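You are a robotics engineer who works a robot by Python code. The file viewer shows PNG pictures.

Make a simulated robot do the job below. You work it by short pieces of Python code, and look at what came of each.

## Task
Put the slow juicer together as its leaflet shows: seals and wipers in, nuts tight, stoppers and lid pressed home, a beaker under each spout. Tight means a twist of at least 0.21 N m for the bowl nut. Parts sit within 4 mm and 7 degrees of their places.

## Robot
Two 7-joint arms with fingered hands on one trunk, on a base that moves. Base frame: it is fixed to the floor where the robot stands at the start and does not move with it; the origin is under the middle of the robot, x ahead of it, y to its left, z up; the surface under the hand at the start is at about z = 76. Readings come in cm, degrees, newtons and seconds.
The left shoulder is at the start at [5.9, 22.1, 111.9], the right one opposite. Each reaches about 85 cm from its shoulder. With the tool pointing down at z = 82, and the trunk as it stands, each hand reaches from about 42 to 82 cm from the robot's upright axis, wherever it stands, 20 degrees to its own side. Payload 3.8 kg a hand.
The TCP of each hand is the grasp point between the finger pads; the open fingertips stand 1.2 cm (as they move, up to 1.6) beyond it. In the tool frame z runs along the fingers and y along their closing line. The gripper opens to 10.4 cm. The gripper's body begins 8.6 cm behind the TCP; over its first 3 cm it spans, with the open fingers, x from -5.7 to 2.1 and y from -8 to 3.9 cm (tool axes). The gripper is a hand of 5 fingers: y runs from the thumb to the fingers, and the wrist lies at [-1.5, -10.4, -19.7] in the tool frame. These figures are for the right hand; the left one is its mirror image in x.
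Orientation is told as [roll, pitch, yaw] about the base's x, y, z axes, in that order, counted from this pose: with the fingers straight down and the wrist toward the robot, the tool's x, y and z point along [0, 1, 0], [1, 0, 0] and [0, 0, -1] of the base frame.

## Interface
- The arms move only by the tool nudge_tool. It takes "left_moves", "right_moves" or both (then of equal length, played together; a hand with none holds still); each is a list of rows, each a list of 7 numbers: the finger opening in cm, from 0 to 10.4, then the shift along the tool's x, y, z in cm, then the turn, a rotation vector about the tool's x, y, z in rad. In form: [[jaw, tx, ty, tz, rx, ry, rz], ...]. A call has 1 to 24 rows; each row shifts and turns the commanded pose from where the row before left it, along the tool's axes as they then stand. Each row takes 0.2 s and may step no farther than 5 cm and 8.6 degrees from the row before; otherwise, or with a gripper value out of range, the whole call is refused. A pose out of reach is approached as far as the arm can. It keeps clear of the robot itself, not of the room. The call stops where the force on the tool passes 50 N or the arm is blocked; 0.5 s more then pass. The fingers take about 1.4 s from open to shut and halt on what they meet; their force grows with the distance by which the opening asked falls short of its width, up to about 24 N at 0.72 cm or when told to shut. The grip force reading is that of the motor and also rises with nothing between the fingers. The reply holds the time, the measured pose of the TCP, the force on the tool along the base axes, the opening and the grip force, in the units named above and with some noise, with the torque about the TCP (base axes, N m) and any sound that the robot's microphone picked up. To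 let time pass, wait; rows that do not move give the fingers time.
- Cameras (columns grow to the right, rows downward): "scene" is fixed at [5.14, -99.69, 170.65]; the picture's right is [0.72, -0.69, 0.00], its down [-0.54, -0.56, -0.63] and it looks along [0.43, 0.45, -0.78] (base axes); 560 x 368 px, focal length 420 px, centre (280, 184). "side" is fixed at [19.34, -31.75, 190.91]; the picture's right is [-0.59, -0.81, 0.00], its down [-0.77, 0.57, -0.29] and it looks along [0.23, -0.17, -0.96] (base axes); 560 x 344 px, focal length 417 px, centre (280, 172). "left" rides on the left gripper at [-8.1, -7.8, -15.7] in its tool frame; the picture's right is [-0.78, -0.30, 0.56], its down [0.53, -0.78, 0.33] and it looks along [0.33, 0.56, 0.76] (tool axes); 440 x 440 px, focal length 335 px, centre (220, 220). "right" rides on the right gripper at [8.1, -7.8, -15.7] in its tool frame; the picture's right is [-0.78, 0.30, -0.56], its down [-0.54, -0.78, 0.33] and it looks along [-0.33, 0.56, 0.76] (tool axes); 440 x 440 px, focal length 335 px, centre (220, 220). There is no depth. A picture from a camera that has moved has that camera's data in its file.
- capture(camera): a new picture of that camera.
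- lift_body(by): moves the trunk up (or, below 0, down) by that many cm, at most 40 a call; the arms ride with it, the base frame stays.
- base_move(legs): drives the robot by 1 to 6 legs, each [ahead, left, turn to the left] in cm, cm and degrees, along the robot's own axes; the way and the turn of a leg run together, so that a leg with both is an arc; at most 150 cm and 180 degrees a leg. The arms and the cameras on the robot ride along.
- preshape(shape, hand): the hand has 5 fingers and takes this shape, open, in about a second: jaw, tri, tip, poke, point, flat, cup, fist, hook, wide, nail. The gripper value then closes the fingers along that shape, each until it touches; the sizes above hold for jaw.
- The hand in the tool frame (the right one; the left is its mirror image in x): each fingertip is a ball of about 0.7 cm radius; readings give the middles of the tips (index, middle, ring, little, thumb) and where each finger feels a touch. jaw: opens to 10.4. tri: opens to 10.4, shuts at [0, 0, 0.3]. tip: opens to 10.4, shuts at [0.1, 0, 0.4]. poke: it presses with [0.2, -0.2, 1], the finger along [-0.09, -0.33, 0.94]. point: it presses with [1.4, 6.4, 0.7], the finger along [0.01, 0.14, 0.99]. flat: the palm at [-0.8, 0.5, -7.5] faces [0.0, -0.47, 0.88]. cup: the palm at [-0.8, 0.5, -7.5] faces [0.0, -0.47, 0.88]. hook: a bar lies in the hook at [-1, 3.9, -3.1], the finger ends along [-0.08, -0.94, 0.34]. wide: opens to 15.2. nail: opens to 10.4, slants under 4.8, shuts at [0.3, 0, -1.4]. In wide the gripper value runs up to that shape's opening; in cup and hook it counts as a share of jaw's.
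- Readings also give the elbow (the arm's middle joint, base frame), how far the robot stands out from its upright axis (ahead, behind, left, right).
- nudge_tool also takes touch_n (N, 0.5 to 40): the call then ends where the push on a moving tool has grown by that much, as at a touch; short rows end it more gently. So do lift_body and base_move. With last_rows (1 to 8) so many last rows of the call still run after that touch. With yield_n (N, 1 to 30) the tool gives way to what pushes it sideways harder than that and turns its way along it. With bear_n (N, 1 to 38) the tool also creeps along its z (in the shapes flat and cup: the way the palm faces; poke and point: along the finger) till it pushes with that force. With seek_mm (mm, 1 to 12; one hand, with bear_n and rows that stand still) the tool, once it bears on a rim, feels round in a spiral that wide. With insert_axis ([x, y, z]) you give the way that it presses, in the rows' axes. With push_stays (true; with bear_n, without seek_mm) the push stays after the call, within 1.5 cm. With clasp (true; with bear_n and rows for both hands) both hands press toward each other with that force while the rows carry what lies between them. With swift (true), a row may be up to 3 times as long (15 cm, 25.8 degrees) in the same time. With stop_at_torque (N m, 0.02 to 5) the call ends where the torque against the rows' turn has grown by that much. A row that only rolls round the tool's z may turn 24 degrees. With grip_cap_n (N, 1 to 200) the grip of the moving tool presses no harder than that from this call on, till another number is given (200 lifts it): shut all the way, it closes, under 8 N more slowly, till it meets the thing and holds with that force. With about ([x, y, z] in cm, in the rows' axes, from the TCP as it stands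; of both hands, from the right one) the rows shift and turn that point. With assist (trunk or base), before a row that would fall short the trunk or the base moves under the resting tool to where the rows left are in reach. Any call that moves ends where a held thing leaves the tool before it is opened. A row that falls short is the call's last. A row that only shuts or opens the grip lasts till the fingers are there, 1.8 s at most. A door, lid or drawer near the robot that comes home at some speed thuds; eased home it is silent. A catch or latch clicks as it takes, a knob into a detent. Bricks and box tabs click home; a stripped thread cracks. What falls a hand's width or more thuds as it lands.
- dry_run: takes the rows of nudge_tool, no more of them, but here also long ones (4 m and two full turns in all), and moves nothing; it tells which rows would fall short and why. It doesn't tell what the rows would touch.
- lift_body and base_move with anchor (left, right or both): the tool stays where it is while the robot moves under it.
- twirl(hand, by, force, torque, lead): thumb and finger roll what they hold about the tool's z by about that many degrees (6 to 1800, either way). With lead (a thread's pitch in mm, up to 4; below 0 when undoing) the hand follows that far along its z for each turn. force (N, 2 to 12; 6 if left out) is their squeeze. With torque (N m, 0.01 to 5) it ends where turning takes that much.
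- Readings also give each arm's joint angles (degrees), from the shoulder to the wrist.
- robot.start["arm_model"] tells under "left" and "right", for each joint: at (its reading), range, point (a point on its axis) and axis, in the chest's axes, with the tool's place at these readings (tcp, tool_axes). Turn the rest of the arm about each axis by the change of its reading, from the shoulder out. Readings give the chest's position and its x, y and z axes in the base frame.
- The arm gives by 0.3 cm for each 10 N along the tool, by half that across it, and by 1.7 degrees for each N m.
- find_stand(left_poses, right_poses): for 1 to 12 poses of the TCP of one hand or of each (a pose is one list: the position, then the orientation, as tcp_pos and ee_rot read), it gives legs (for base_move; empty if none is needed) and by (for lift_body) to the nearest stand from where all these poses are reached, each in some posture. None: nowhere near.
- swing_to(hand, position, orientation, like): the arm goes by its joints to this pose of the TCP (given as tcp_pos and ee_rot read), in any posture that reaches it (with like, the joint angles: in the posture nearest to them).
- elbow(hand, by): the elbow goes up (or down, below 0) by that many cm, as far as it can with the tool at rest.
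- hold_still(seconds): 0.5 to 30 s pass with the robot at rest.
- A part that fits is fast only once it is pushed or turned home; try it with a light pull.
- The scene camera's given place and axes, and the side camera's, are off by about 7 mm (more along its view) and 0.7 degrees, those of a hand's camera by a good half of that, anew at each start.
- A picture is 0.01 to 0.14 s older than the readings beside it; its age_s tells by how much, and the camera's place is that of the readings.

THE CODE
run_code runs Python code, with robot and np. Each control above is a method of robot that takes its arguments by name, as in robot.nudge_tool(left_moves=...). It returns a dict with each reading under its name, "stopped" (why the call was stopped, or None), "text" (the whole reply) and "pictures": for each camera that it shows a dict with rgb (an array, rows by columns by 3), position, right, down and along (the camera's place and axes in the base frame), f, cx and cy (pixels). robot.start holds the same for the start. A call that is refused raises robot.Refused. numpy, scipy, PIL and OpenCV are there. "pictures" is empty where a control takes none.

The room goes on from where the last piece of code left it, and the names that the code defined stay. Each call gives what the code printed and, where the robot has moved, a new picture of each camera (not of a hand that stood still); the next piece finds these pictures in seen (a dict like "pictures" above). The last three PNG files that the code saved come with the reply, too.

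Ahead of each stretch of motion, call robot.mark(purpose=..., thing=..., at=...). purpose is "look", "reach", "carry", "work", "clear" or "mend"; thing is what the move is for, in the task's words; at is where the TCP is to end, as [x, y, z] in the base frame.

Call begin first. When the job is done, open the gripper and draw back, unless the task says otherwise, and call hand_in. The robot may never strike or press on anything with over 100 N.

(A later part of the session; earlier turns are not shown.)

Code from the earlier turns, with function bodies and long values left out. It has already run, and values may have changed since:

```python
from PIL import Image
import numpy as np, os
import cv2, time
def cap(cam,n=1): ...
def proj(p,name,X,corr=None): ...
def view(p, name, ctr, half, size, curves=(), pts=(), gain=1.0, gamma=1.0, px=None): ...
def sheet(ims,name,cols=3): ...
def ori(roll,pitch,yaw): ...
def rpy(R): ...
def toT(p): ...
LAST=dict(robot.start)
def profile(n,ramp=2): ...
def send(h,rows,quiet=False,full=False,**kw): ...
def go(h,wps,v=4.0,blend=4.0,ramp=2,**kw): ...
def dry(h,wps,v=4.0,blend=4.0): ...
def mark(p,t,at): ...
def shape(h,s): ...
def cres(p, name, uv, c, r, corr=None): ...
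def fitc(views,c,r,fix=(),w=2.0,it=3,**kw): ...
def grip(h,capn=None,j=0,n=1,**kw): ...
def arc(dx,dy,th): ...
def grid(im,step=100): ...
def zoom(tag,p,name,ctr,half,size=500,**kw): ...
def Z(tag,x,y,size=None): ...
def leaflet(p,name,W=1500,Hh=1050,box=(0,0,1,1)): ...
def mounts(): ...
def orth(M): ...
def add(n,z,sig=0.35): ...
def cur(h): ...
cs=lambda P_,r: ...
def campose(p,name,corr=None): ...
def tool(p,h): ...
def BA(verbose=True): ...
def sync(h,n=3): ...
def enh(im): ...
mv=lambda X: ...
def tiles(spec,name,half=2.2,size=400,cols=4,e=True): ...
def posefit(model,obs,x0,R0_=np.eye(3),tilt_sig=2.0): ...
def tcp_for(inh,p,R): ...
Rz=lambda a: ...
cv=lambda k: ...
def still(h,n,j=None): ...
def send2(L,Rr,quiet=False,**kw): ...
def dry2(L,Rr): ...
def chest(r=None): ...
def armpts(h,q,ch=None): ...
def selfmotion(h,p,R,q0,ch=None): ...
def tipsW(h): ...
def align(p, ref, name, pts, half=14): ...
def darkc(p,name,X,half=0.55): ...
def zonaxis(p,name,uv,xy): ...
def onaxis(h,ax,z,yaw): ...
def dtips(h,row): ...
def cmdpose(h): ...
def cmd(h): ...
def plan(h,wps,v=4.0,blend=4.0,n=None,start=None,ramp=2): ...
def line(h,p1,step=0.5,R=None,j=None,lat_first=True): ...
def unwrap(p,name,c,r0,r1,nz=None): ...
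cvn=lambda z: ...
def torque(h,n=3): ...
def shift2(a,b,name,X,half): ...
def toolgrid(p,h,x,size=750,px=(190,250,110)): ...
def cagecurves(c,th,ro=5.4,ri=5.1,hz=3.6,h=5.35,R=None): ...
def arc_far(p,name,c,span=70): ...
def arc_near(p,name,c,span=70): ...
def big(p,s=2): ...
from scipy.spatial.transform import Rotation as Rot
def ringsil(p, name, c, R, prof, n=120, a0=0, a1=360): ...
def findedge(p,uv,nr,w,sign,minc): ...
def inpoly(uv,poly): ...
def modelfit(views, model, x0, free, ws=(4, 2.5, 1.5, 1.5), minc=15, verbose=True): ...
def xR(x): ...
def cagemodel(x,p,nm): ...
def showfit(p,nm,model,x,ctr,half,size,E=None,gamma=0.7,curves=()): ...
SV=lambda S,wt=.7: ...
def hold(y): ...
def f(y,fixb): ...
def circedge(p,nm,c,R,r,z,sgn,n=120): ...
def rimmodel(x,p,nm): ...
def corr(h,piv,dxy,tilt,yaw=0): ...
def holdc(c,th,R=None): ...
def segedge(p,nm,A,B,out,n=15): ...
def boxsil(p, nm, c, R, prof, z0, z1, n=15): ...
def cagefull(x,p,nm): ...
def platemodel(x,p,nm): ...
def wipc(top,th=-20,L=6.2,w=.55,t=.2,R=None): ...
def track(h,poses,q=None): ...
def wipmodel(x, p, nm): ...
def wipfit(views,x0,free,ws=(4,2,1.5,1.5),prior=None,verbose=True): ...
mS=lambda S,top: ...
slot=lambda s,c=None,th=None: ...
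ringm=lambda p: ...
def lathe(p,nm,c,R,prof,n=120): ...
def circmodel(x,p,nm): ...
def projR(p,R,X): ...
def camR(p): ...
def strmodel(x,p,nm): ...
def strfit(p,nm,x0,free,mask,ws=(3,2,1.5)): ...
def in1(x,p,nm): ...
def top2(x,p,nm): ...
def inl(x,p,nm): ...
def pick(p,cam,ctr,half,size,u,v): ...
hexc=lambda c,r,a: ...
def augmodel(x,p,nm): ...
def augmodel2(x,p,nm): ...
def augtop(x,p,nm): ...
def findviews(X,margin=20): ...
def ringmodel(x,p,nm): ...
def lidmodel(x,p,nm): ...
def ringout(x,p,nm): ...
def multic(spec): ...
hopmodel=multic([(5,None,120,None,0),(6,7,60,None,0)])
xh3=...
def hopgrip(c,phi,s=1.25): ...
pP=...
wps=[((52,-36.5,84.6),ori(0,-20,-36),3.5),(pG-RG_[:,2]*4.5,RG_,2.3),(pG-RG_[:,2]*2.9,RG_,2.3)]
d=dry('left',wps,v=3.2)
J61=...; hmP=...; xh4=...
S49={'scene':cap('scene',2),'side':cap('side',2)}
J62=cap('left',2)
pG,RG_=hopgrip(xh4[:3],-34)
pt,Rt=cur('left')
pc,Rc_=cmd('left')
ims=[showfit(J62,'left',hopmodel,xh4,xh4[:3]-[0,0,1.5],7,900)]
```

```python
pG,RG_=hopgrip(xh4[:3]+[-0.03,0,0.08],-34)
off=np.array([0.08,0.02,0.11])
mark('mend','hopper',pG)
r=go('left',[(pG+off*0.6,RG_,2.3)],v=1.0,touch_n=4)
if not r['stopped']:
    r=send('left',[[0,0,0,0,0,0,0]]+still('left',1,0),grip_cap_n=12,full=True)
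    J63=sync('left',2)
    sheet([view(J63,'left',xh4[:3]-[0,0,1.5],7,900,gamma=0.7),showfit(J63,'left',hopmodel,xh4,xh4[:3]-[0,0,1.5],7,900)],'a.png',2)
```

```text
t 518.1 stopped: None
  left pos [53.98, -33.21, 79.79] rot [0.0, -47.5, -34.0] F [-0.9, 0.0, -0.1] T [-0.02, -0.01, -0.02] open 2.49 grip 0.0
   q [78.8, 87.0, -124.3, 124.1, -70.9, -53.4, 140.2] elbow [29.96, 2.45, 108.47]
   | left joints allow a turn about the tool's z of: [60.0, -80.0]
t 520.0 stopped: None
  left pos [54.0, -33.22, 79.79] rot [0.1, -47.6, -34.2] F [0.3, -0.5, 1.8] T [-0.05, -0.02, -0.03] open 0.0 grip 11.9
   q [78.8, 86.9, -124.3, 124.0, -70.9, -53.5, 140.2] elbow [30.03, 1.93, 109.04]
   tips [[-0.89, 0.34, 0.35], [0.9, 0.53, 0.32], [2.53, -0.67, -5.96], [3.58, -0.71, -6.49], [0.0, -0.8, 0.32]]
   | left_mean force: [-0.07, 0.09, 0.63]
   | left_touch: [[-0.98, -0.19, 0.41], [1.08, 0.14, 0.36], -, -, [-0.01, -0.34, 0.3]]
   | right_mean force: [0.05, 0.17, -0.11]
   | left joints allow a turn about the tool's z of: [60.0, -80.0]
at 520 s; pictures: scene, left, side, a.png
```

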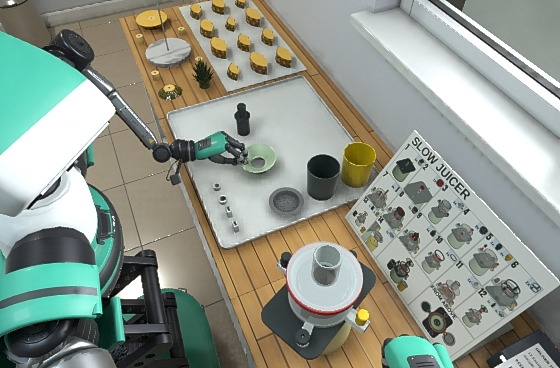

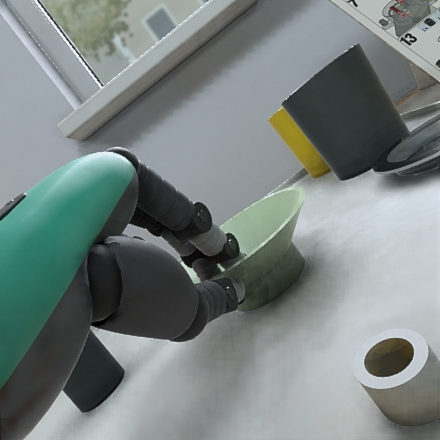

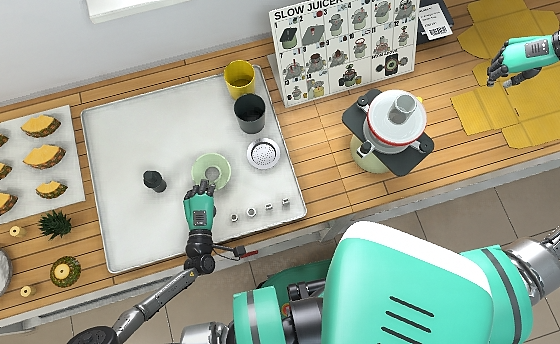

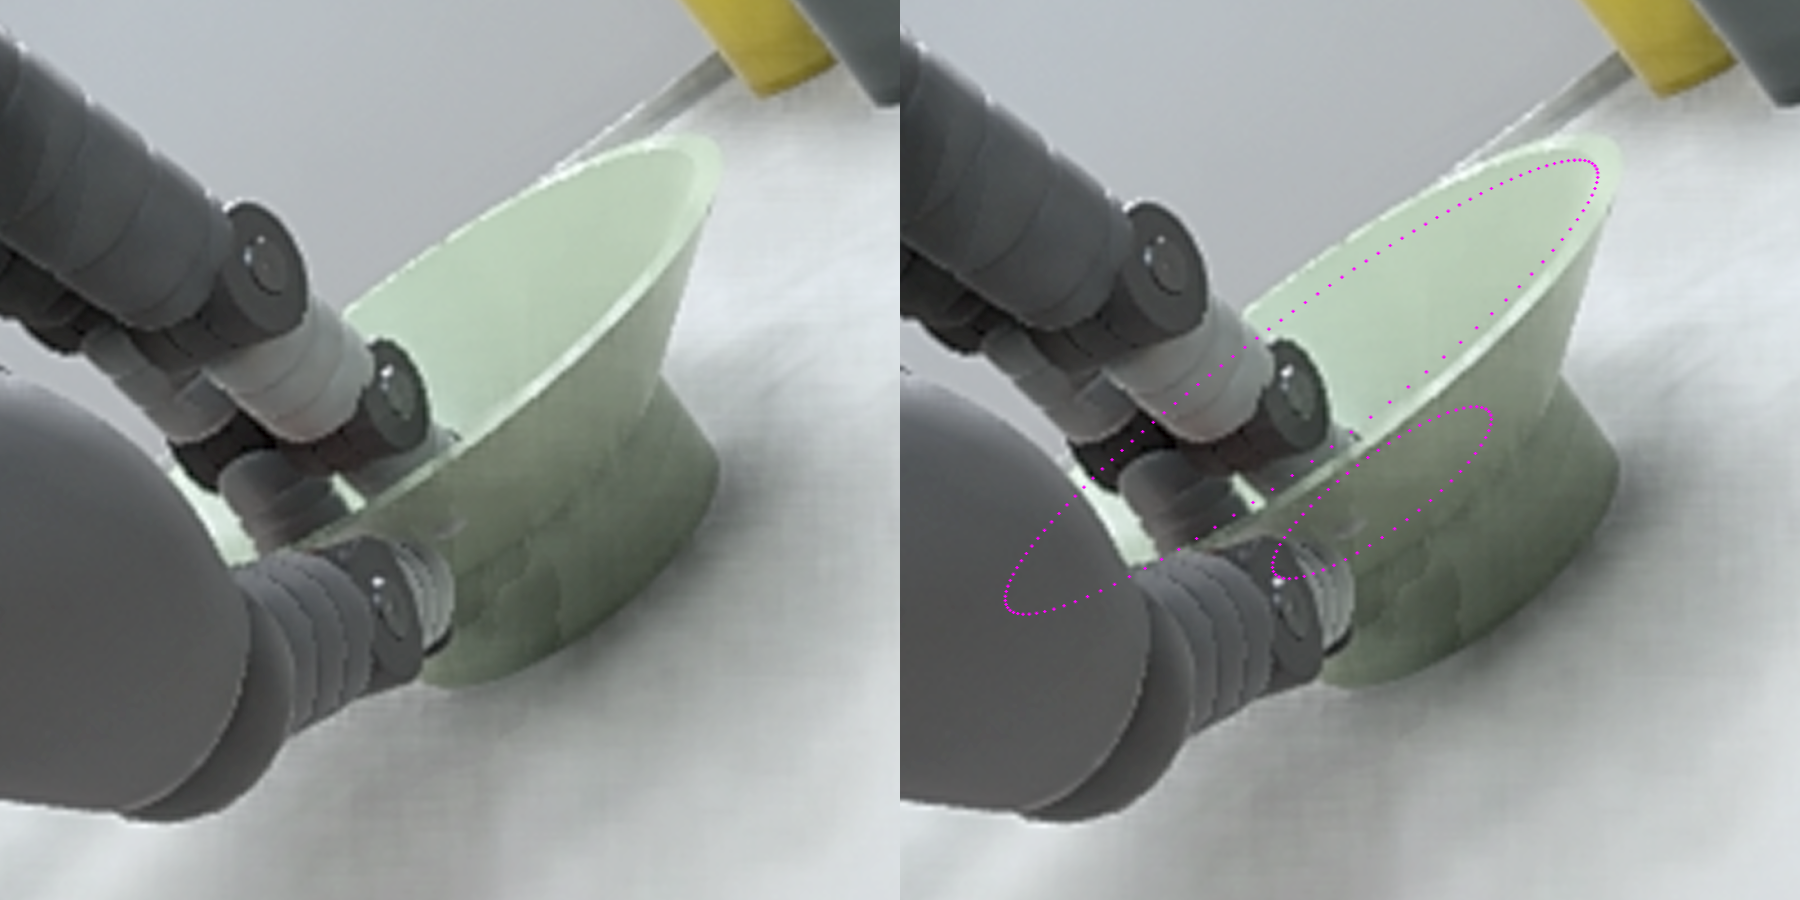

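```python
mark('carry','hopper',pP)
p0,R0_=cmd('left')
r=go('left',[(p0+[0.5,-0.3,4],R0_,0)],v=1.2,grip_cap_n=9,full=True)
J64=sync('left',3); S50={'scene':cap('scene',3),'side':cap('side',3)}
pt,Rt=cur('left')
c0=xh4[:3]+[0.5,-0.3,4.2]
sheet([view(J64,'left',c0-[0,0,1.5],7,600,gamma=0.7),view(S50['scene'],'scene',c0,9,600),view(S50['side'],'side',c0,9,600)],'a.png',3)
```

```text
t 521.6 stopped: None
  left pos [54.42, -33.4, 83.8] rot [0.1, -47.5, -34.2] F [0.6, -0.4, -0.9] T [0.01, -0.01, -0.03] open 0.0 grip 8.6
   q [81.2, 93.0, -120.0, 129.7, -66.9, -46.7, 136.2] elbow [27.52, 3.59, 110.2]
   tips [[-0.89, 0.34, 0.35], [0.89, 0.52, 0.4], [2.54, -0.51, -6.63], [3.69, -0.53, -7.1], [0.0, -0.8, 0.32]]
   | left_touch: [[-0.87, -0.06, 0.44], [1.1, -0.05, 0.39], -, -, [-0.08, -0.25, 0.39]]
   | left joints allow a turn about the tool's z of: [50.0, -90.0]
at 522 s; pictures: scene, left, side, a.png
```

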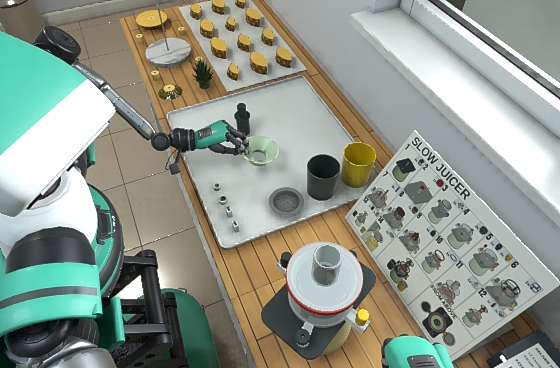

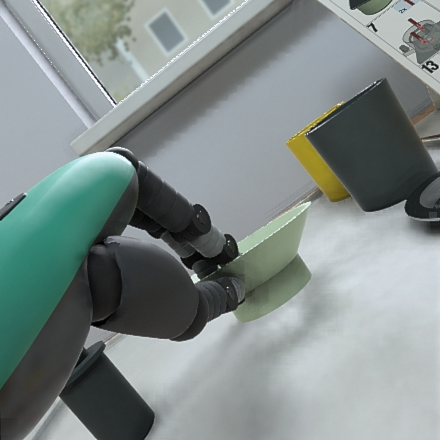

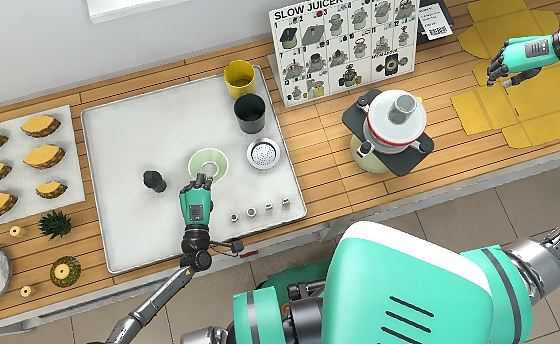

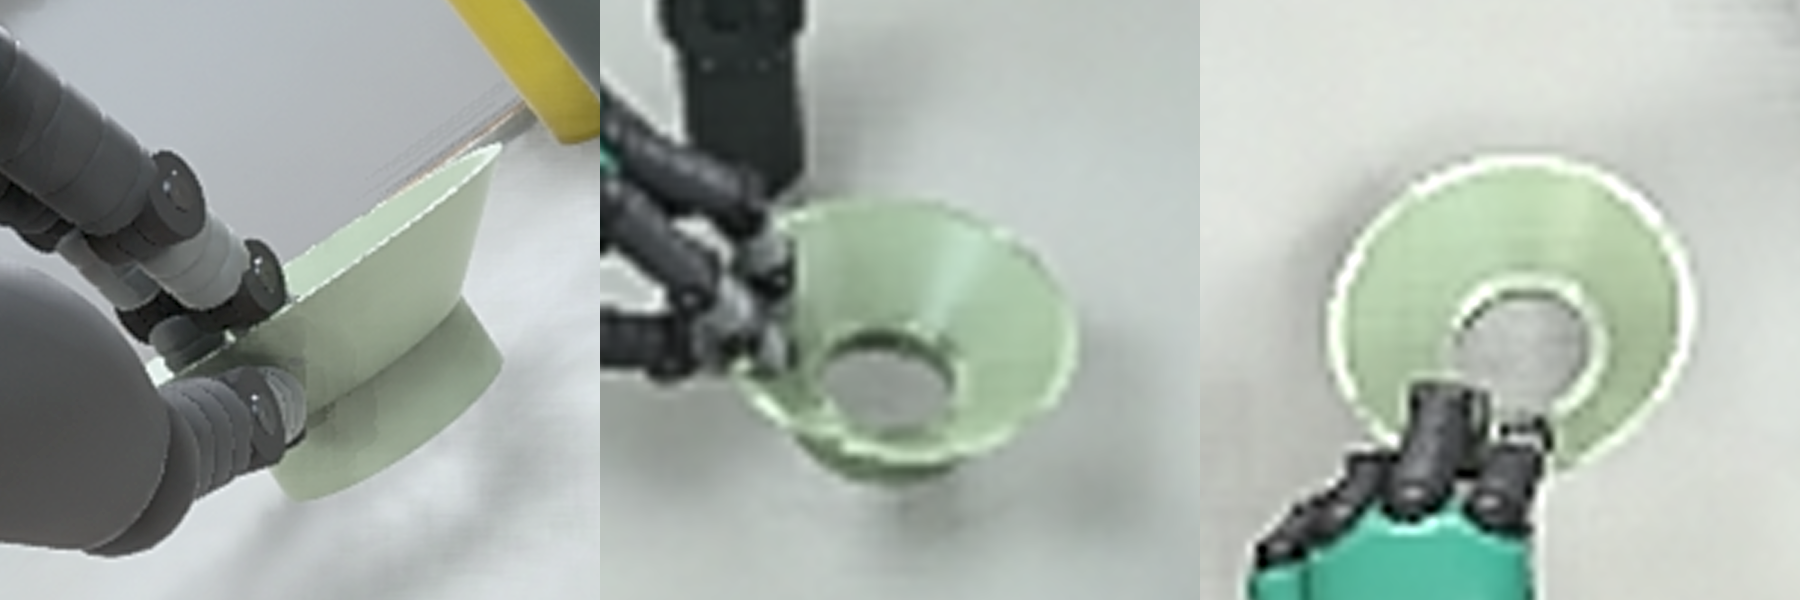

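```python
def conesil(x,p,nm,r1,z1,r2,z2,side,n=8,lo=0.15,hi=0.85):
    R=xR(x); t,_=campose(p,nm); tl=R.T@(t-x[:3]); rho=np.hypot(tl[0],tl[1]); az=np.arctan2(tl[1],tl[0])
    k=(r2-r1)/(z2-z1); rc=r1+k*(tl[2]-z1); a=az+side*np.arccos(np.clip(rc/rho,-1,1))
    s=np.linspace(lo,hi,n); r=r1+(r2-r1)*s; z=z1+(z2-z1)*s
    f=lambda r_,z_:proj(p,nm,x[:3]+np.stack([r_*np.cos(a),r_*np.sin(a),z_],1)@R.T)
    uv=f(r,z); tg=uv[-1]-uv[0]; nr=np.tile(np.array([tg[1],-tg[0]])/np.linalg.norm(tg),(n,1)); nr*=np.sign((nr*(f(r+.05,z)-uv)).sum(1))[:,None]
    return uv,nr
def arcpts(x,p,nm,r,z,a0,a1,n):
    R=xR(x); t,_=campose(p,nm); tl=R.T@(t-x[:3]); az=np.arctan2(tl[1],tl[0]); a=az+np.radians(np.linspace(a0,a1,n))
    f=lambda r_,a_:proj(p,nm,x[:3]+np.stack([r_*np.cos(a_),r_*np.sin(a_),np.full_like(a_,z)],1)@R.T)
    uv=f(r,a); tg=f(r,a+.01)-uv; nr=np.stack([tg[:,1],-tg[:,0]],1); nr/=np.linalg.norm(nr,axis=1)[:,None]
    c=proj(p,nm,x[:3]+R[:,2]*z); nr*=np.sign((nr*(uv-c)).sum(1))[:,None]
    return uv,nr
# x: cx cy cz tx ty Rtop rhole zledge rneck zneck rbot zbot
def hopside(x,p,nm):
    if nm!='left' and not getattr(hopside,'all',False):
        parts=[arcpts(x,p,nm,x[5],0,0,355,60)]
    else:
        parts=[arcpts(x,p,nm,x[5],0,85,275,30),arcpts(x,p,nm,x[10],x[11],-80,80,24)]
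        for s in (1,-1):
            parts+=[conesil(x,p,nm,x[5],-0.05,x[8],x[9],s,10,.2,.85),conesil(x,p,nm,x[8],x[9],x[10],x[11],s,6,.25,.8)]
    return np.concatenate([a for a,b in parts]),np.concatenate([b for a,b in parts])
xa=np.r_[xh4[:3]+[0,0,.1],0,0,5.5,2.1,-2.3,2.85,-2.4,3.3,-3.9]
m62=[[(0,140),(140,150),(243,230),(243,262),(200,275),(195,295),(255,292),(255,330),(170,370),(0,400)]]
xa=modelfit([(J62,'left',dict(mask=m62,minc=6))]+[(S49[k],k,dict(ws=.4,wt=.7,minc=8)) for k in ('scene','side')],hopside,xa,[0,1,2,8,9,10,11],ws=(3,2,1.5,1.5))
xb=np.r_[c0+[0,0,-1],8,12,xa[5:]]
ims=[showfit(J62,'left',hopside,xa,xa[:3]-[0,0,1.5],7,600),showfit(S49['scene'],'scene',hopside,xa,xa[:3],9,600),showfit(S49['side'],'side',hopside,xa,xa[:3],9,600),
showfit(J64,'left',hopside,xb,c0-[0,0,1.5],7,600),showfit(S50['scene'],'scene',hopside,xb,c0,9,600),showfit(S50['side'],'side',hopside,xb,c0,9,600)]
sheet(ims,'a.png',3); print(hmP)
```

```text
[ 57.74 -35.77  80.3    0.     0.     5.5    2.1   -2.3    2.95  -2.16   2.98  -3.9 ] n 147 med 0.17
[(0, 150), (140, 145), (235, 225), (240, 250), (212, 265), (165, 245), (205, 305), (250, 300), (250, 335), (185, 372), (0, 440)]
at 522 s; pictures: a.png
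```

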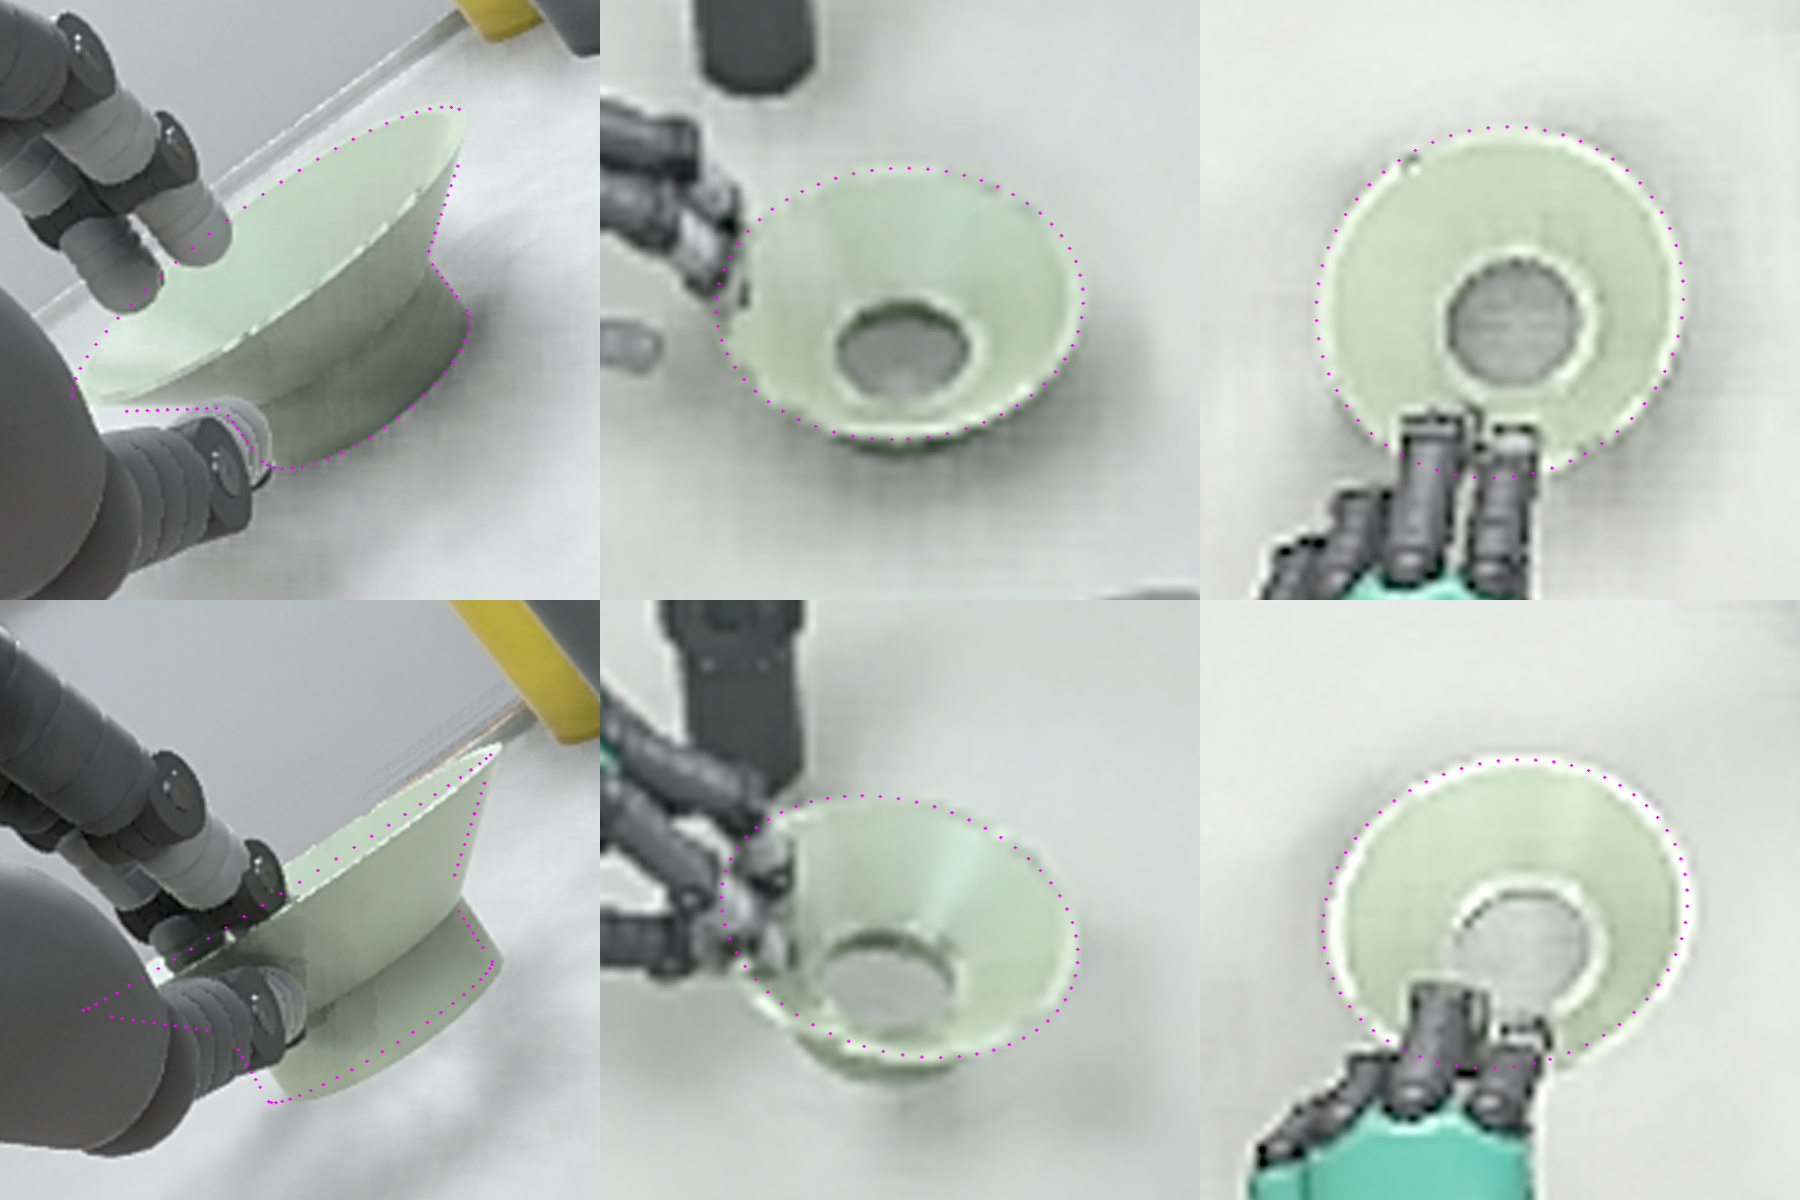

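```python
hmH=[(0,150),(140,145),(235,225),(243,256),(215,272),(248,280),(250,305),(232,312),(200,340),(0,440)]
xa[8]=xa[10]=2.97; xa[9]=-2.2
def hmask(p,nm):
    # mask the hand in a fixed camera: round the tips and back along the fingers
    pt,Rt=cur('left'); P=np.array([pt+Rt@np.array([a,b,c]) for a in (-2,2) for b in (-1.6,1.4) for c in (1,-6)])
    return [list(map(tuple,cv2.convexHull(proj(p,nm,P).astype(np.float32))[:,0]))]
xb=np.r_[c0+[0.2,-0.15,-.9],6,10,xa[5:]]
V=[(J64,'left',dict(mask=[hmH],minc=6))]+[(S50[k],k,dict(ws=.4,wt=.7,minc=8,mask=hmask(S50[k],k))) for k in ('scene','side')]
xb=modelfit(V,hopside,xb,[0,1,2,3,4],ws=(5,3,2,1.5,1.5))
ims=[showfit(J64,'left',hopside,xb,c0-[0,0,1.5],7,600),showfit(S50['scene'],'scene',hopside,xb,c0,9,600),showfit(S50['side'],'side',hopside,xb,c0,9,600)]
sheet(ims,'a.png',3)
pt,Rt=cur('left')
inH=(Rt.T@(xb[:3]-pt),Rt.T@xR(xb)); print(inH[0],inH[1][:,2])
for t in LAST['left_fingertips']:
    w=xR(xb).T@(pt+Rt@np.array(t)-xb[:3]); print(np.round(np.hypot(w[0],w[1]),2),np.round(w[2],2))
for yw in (-14,-24,-34):
    pP2,RP2=tcp_for(inH,(36.04,-79.39,108.5),Rz(yw)); print(yw,pP2,rpy(RP2))
```

```text
[ 57.98 -36.16  83.5    4.3    5.85   5.5    2.1   -2.3    2.97  -2.2    2.97  -3.9 ] n 136 med 0.19
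[-0.26  2.87  3.47] [-0.    0.82 -0.58]
4.06 -0.26
4.03 -0.15
10.58 3.07
11.31 3.32
4.7 -1.18
-14 [ 33.23 -75.88 108.16] [ -0.46 -54.69 -47.73]
-24 [ 33.88 -75.44 108.16] [ -0.46 -54.69 -57.73]
-34 [ 34.6  -75.13 108.16] [ -0.46 -54.69 -67.73]
at 522 s; pictures: a.png
```

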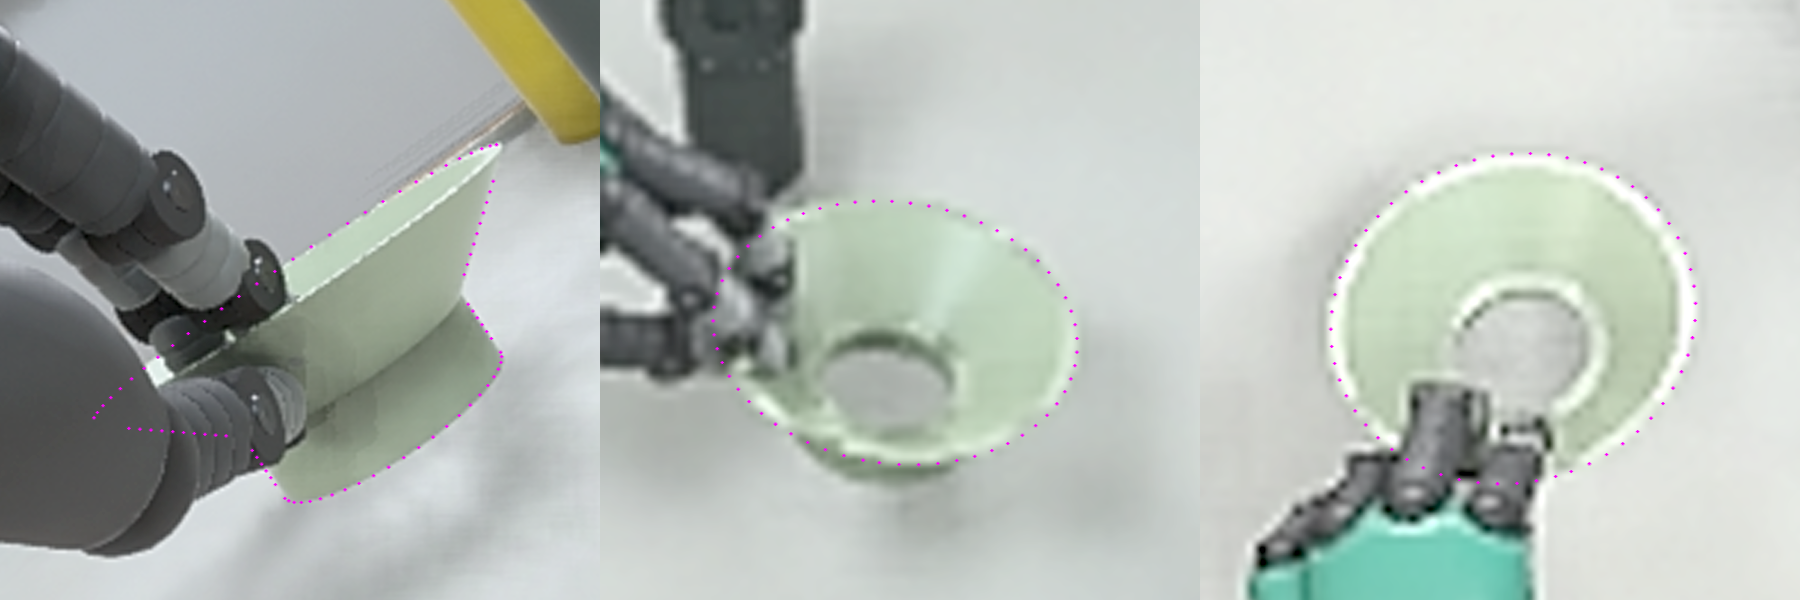

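```python
pP2,RP2=tcp_for(inH,(36.04,-79.39,108.5),Rz(-24))
wpsH=[((60,-43,97),ori(0,-50,-38),0),((55,-61,108.5),ori(0,-53,-48),0),((42,-71.5,111.8),RP2,0),(pP2+[0,0,2.6]+off,RP2,0)]
r=dry('left',wpsH,v=3.2,blend=6)
rows=plan('left',wpsH,3.2,6); 
for p,q,e,pts in track('left',plan.poses)[::3]: print(np.round(p,1),np.round(q),np.round(e,2),np.round(pts[3],1))
print(len(rows), robot.start['arm_model']['left'].keys() if hasattr(robot.start['arm_model']['left'],'keys') else '')
```

```text
23 rows: every row is in reach
[ 54.7 -33.9  84.4] [ 51.  92. -89. 130. -65. -48. 136.] 0.0 [ 28.1   3.3 110.5]
[ 57.3 -38.4  90.7] [ 41.  90. -64. 133. -48. -40. 124.] 0.0 [ 29.2   2.8 110.3]
[ 59.2 -44.3  97.4] [ 39.  81. -47. 133. -23. -35.  98.] 0.0 [ 31.3   1.  106.8]
[ 57.6 -51.7 102.6] [ 46.  64. -43. 132.  -2. -40.  71.] 0.0 [ 34.9  -4.1 101.3]
[ 55.  -59.4 107.3] [ 57.  47. -46. 128.   6. -48.  58.] 0.0 [ 38.7 -11.7  98.7]
[ 49.2 -65.7 110. ] [ 62.  34. -50. 128.   5. -55.  53.] 0.0 [ 40.2 -18.5  97.6]
[ 41.8 -71.3 111.5] [ 66.  22. -57. 127.   0. -62.  54.] 0.0 [ 40.5 -25.1  97.6]
[ 34.6 -75.1 110.9] [ 70.  11. -66. 125.  -8. -72.  59.] 0.0 [ 39.7 -31.   98.2]
23 dict_keys(['at', 'range', 'point', 'axis', 'slides', 'tcp', 'tool_axes'])
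at 522 s; pictures: scene, side
```

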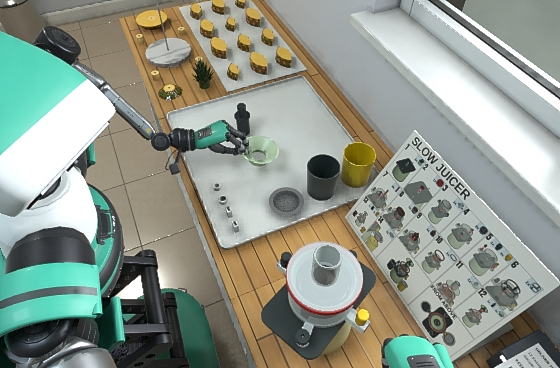

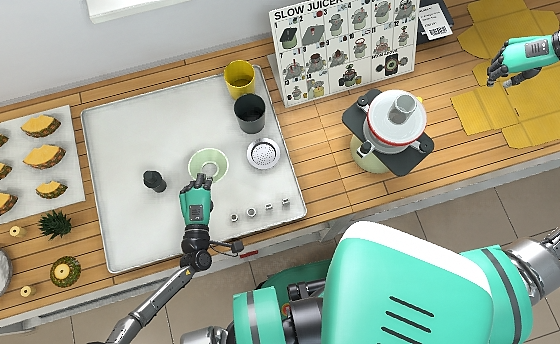

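```python
wpsH=[((60,-43,97),ori(0,-50,-38),0),((55,-61,109),ori(0,-53,-48),0),((42,-71.5,113),RP2,0),(pP2+[0,0,3.8]+off,RP2,0)]
r=dry('left',wpsH,v=3.2,blend=6)
if 'every row' in r['text']:
    rows=plan('left',wpsH,3.2,6,n=24)
    r=send('left',rows,full=True)
    J65=sync('left',3); K53=cap('right',3); S51={'scene':cap('scene',3),'side':cap('side',3)}
    pt,Rt=cur('left'); c1=pt+Rt@inH[0]
    sheet([view(J65,'left',c1-[0,0,3],8,600,gamma=0.7),view(S51['scene'],'scene',c1-[0,0,3],9,600),view(S51['side'],'side',c1,9,600),view(K53,'right',c1-[0,0,5],8,600,gamma=0.7)],'a.png',2)
```

```text
23 rows: every row is in reach
t 526.7 stopped: None
  left pos [34.13, -75.5, 112.0] rot [-0.8, -54.5, -57.1] F [0.1, 0.0, 0.0] T [0.03, 0.01, 0.02] open 0.0 grip 9.1
   q [112.5, 16.6, -93.4, 124.4, 6.7, -73.7, 97.8] elbow [42.99, -29.59, 118.36]
   tips [[-0.74, 0.35, 0.38], [0.89, 0.52, 0.4], [2.54, -0.51, -6.63], [3.69, -0.53, -7.1], [0.0, -0.85, 0.28]]
   | left_touch: [[-0.89, -0.24, 0.34], [1.04, -0.01, 0.31], -, -, [-0.03, -0.33, 0.45]]
   | left joints allow a turn about the tool's z of: [180.0, -60.0]
at 527 s; pictures: scene, left, side, a.png
```

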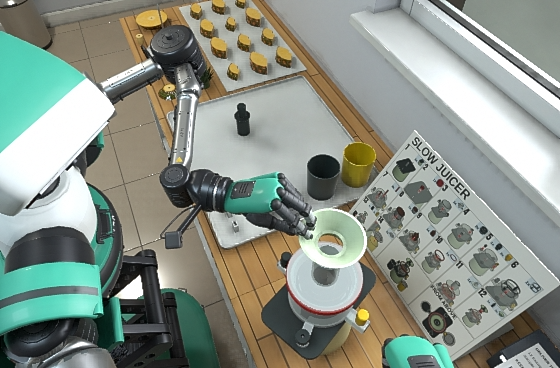

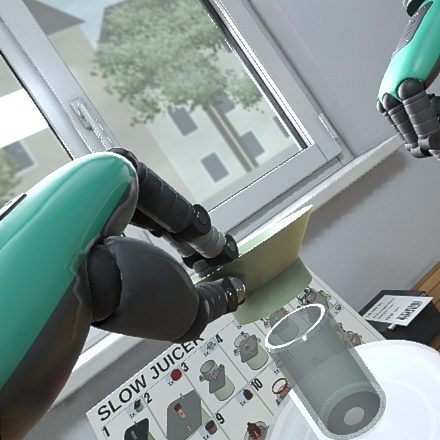

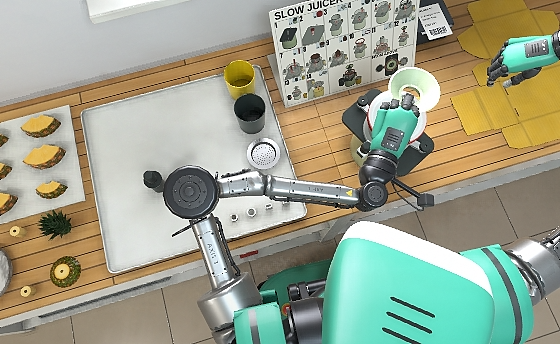

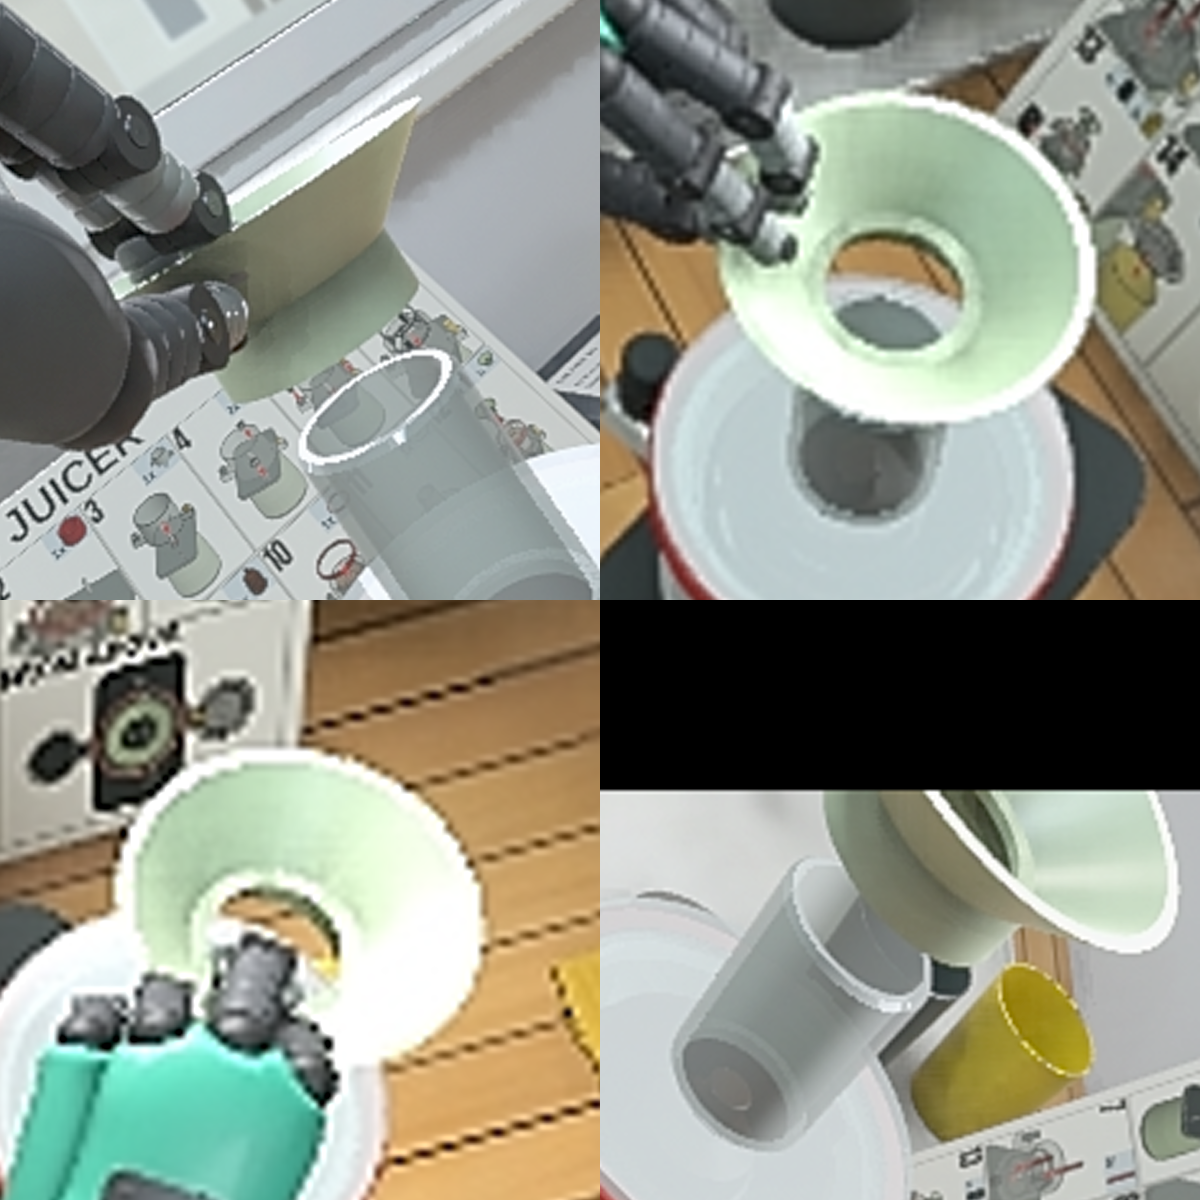

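```python
def hopR(x,p,nm):
    parts=[arcpts(x,p,nm,x[5],0,-100,255,60),arcpts(x,p,nm,x[10],x[11],-80,80,24)]
    for s in (1,-1): parts+=[conesil(x,p,nm,x[8],-2.9,x[10],x[11],s,5,.1,.8)]
    return np.concatenate([a for a,b in parts]),np.concatenate([b for a,b in parts])
def hopall(x,p,nm): return hopR(x,p,nm) if nm=='right' else hopside(x,p,nm)
def chutem(x,p,nm):
    parts=[arcpts(x,p,nm,x[5],0,0,354,60)]
    if nm in('left','right'):
        for s in (1,-1): parts+=[conesil(x,p,nm,x[5],0,x[5]+1e-4,-5.5,s,12,.1,.95)]
    return np.concatenate([a for a,b in parts]),np.concatenate([b for a,b in parts])
def fithop(J,K,S,x0,wsx=(5,3,2,1.5,1.5)):
    V=[(J,'left',dict(mask=[hmH],minc=6)),(K,'right',dict(minc=6,mask=[[(0,-500),(440,-500),(440,3),(0,3)]]))]+[(S[k],k,dict(ws=.5,wt=.6,minc=8,mask=hmask(S[k],k))) for k in ('scene','side')]
    return modelfit(V,hopall,x0,[0,1,2,3,4],ws=wsx)
rv=np.degrees(Rot.from_matrix(Rt@inH[1]).as_rotvec()); zz=(Rt@inH[1])[:,2]
xc=np.r_[c1+[0,0,-.1],-np.degrees(zz[1])+2,np.degrees(zz[0])+1,xa[5:]]
xc=fithop(J65,K53,S51,xc)
xch=modelfit([(J65,'left',dict(minc=6,sign=None)),(K53,'right',dict(minc=6))],chutem,np.r_[36.04,-79.39,105.9,0,0,2.48],[0,1,2,5],ws=(3,2,1.5))
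ims=[showfit(J65,'left',hopall,xc,c1-[0,0,3],7,640),showfit(S51['scene'],'scene',hopall,xc,c1,8,640),showfit(S51['side'],'side',hopall,xc,c1,8,640),showfit(K53,'right',hopall,xc,c1-[0,0,3],7,640),
showfit(J65,'left',chutem,xch,xch[:3]-[0,0,1],5,640),showfit(K53,'right',chutem,xch,xch[:3]-[0,0,1],5,640)]
sheet(ims,'a.png',3)
print('collar bottom',xc[:3]+xR(xc)[:,2]*-3.9)
```

```text
[ 36.22 -79.44 112.16   2.38   1.13   5.5    2.1   -2.3    2.97  -2.2    2.97  -3.9 ] n 187 med 0.18
[ 36.03 -79.4  105.82   0.     0.     2.49] n 141 med 0.19
collar bottom [ 36.14 -79.28 108.26]
at 527 s; pictures: a.png
```

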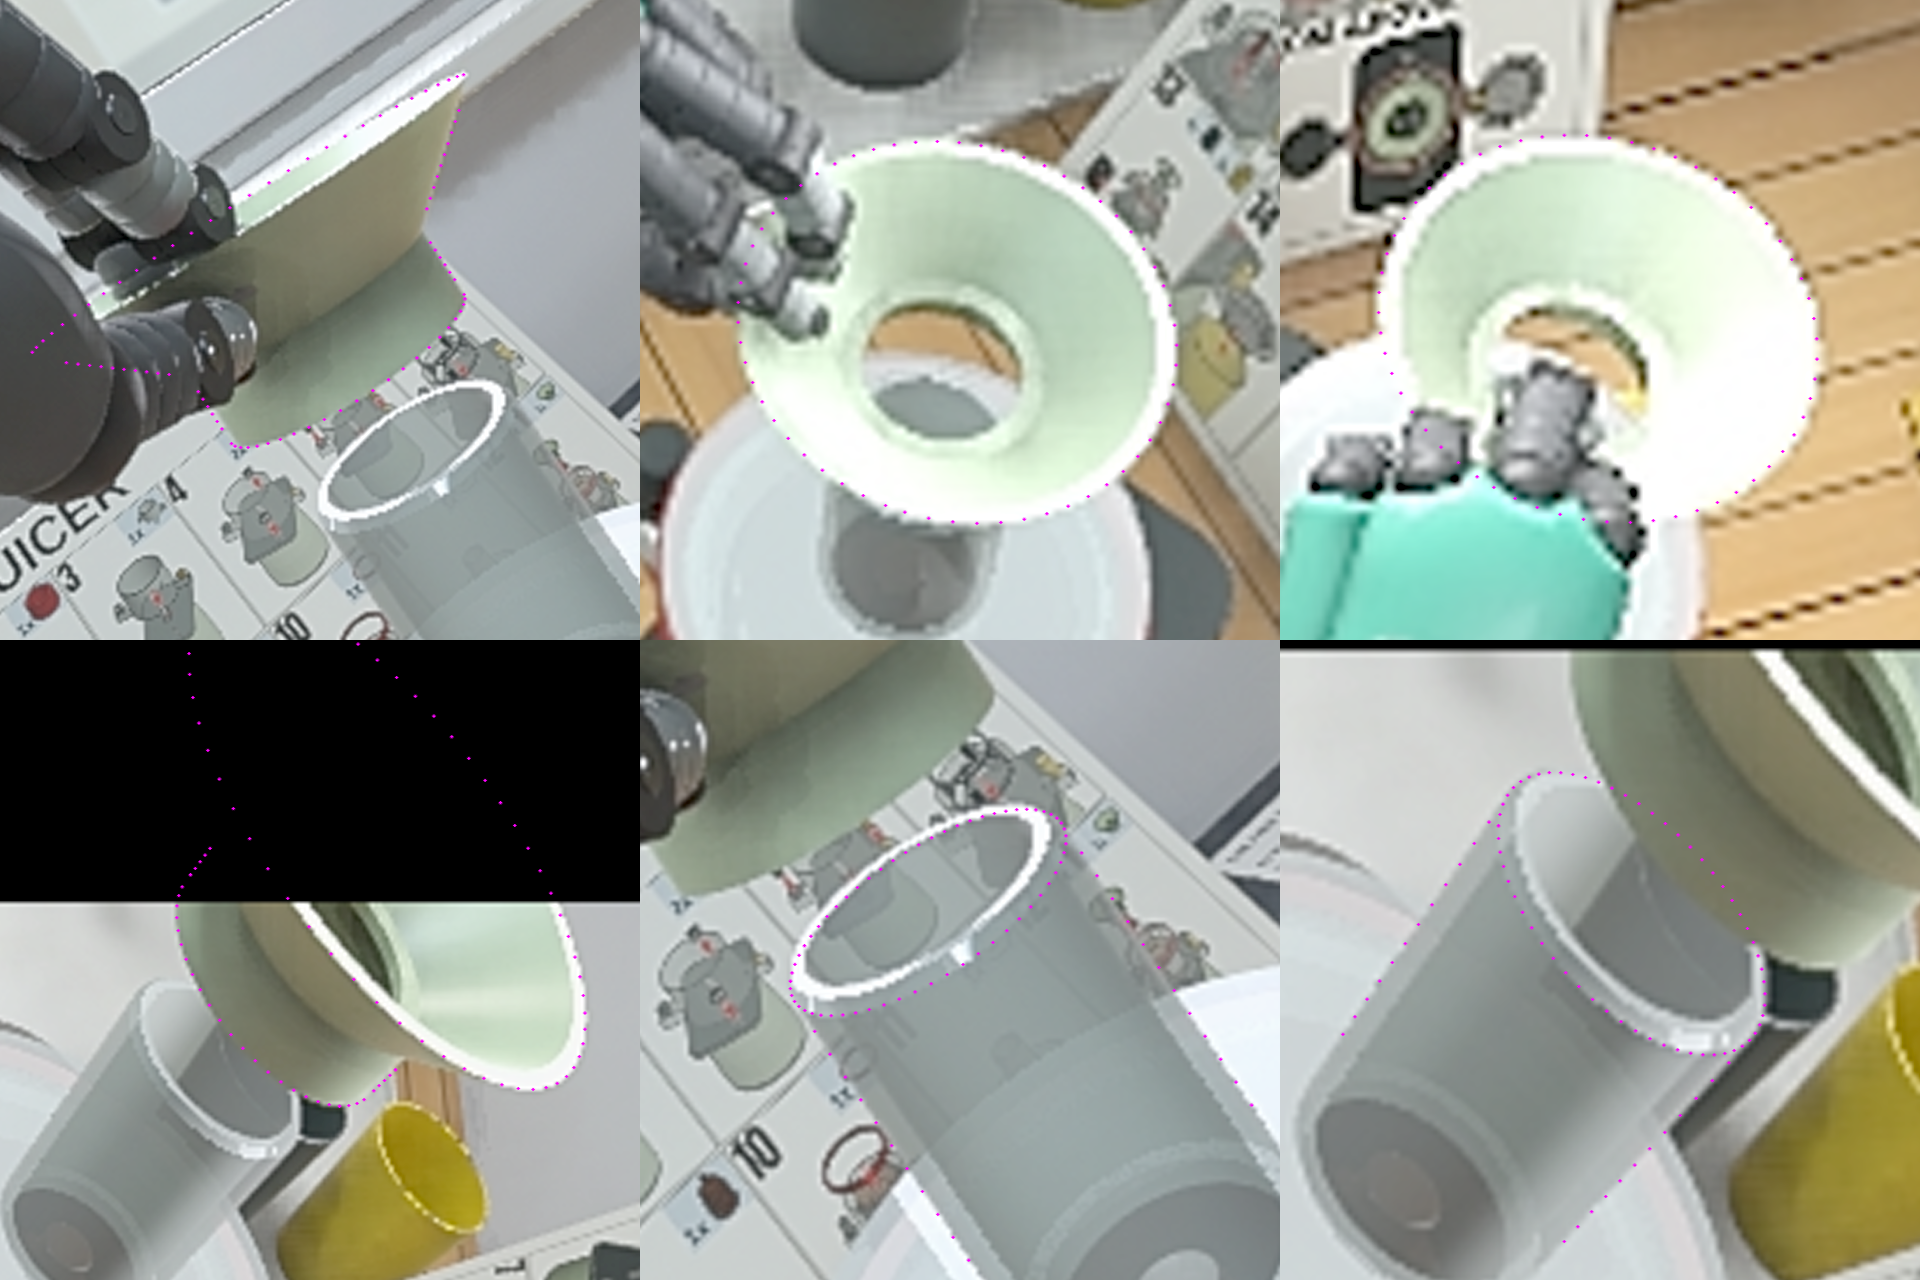

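```python
cb=xc[:3]+xR(xc)[:,2]*-3.9
p1,R1=corr('left',cb,np.array([36.03,-79.40])-cb[:2],xc[3:5]); p1=p1+[0,0,-1.95]
r=go('left',[(p1,R1,0)],v=0.6,full=True)
J66=sync('left',3); K54=cap('right',3); S52={'scene':cap('scene',3),'side':cap('side',3)}
xd=np.r_[36.03,-79.4,110.2,0,0,xa[5:]]
xd=fithop(J66,K54,S52,xd,(3,2,1.5,1.5)); c1=xd[:3]
print('collar bottom',xd[:3]+xR(xd)[:,2]*-3.9)
ims=[showfit(J66,'left',hopall,xd,c1-[0,0,3],7,640),showfit(S52['scene'],'scene',hopall,xd,c1,8,640),showfit(K54,'right',hopall,xd,c1-[0,0,3],7,640)]
sheet(ims,'a.png',3)
```

```text
t 528.2 stopped: None
  left pos [33.79, -75.36, 109.87] rot [-1.0, -57.0, -57.2] F [0.9, 0.6, -0.3] T [0.05, -0.01, 0.04] open 0.0 grip 8.7
   q [109.1, 16.2, -96.7, 125.5, -1.5, -75.7, 100.3] elbow [43.13, -29.56, 116.18]
   tips [[-0.74, 0.35, 0.38], [0.89, 0.52, 0.4], [2.54, -0.51, -6.63], [3.69, -0.53, -7.1], [0.0, -0.85, 0.28]]
   | left_touch: [[-0.92, -0.16, 0.26], [1.05, -0.01, 0.29], -, -, [0.01, -0.31, 0.38]]
   | left joints allow a turn about the tool's z of: [190.0, -60.0]
[ 35.86 -79.25 110.2    0.87  -0.15   5.5    2.1   -2.3    2.97  -2.2    2.97  -3.9 ] n 205 med 0.15
collar bottom [ 35.87 -79.19 106.3 ]
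at 528 s; pictures: scene, left, side, a.png
```

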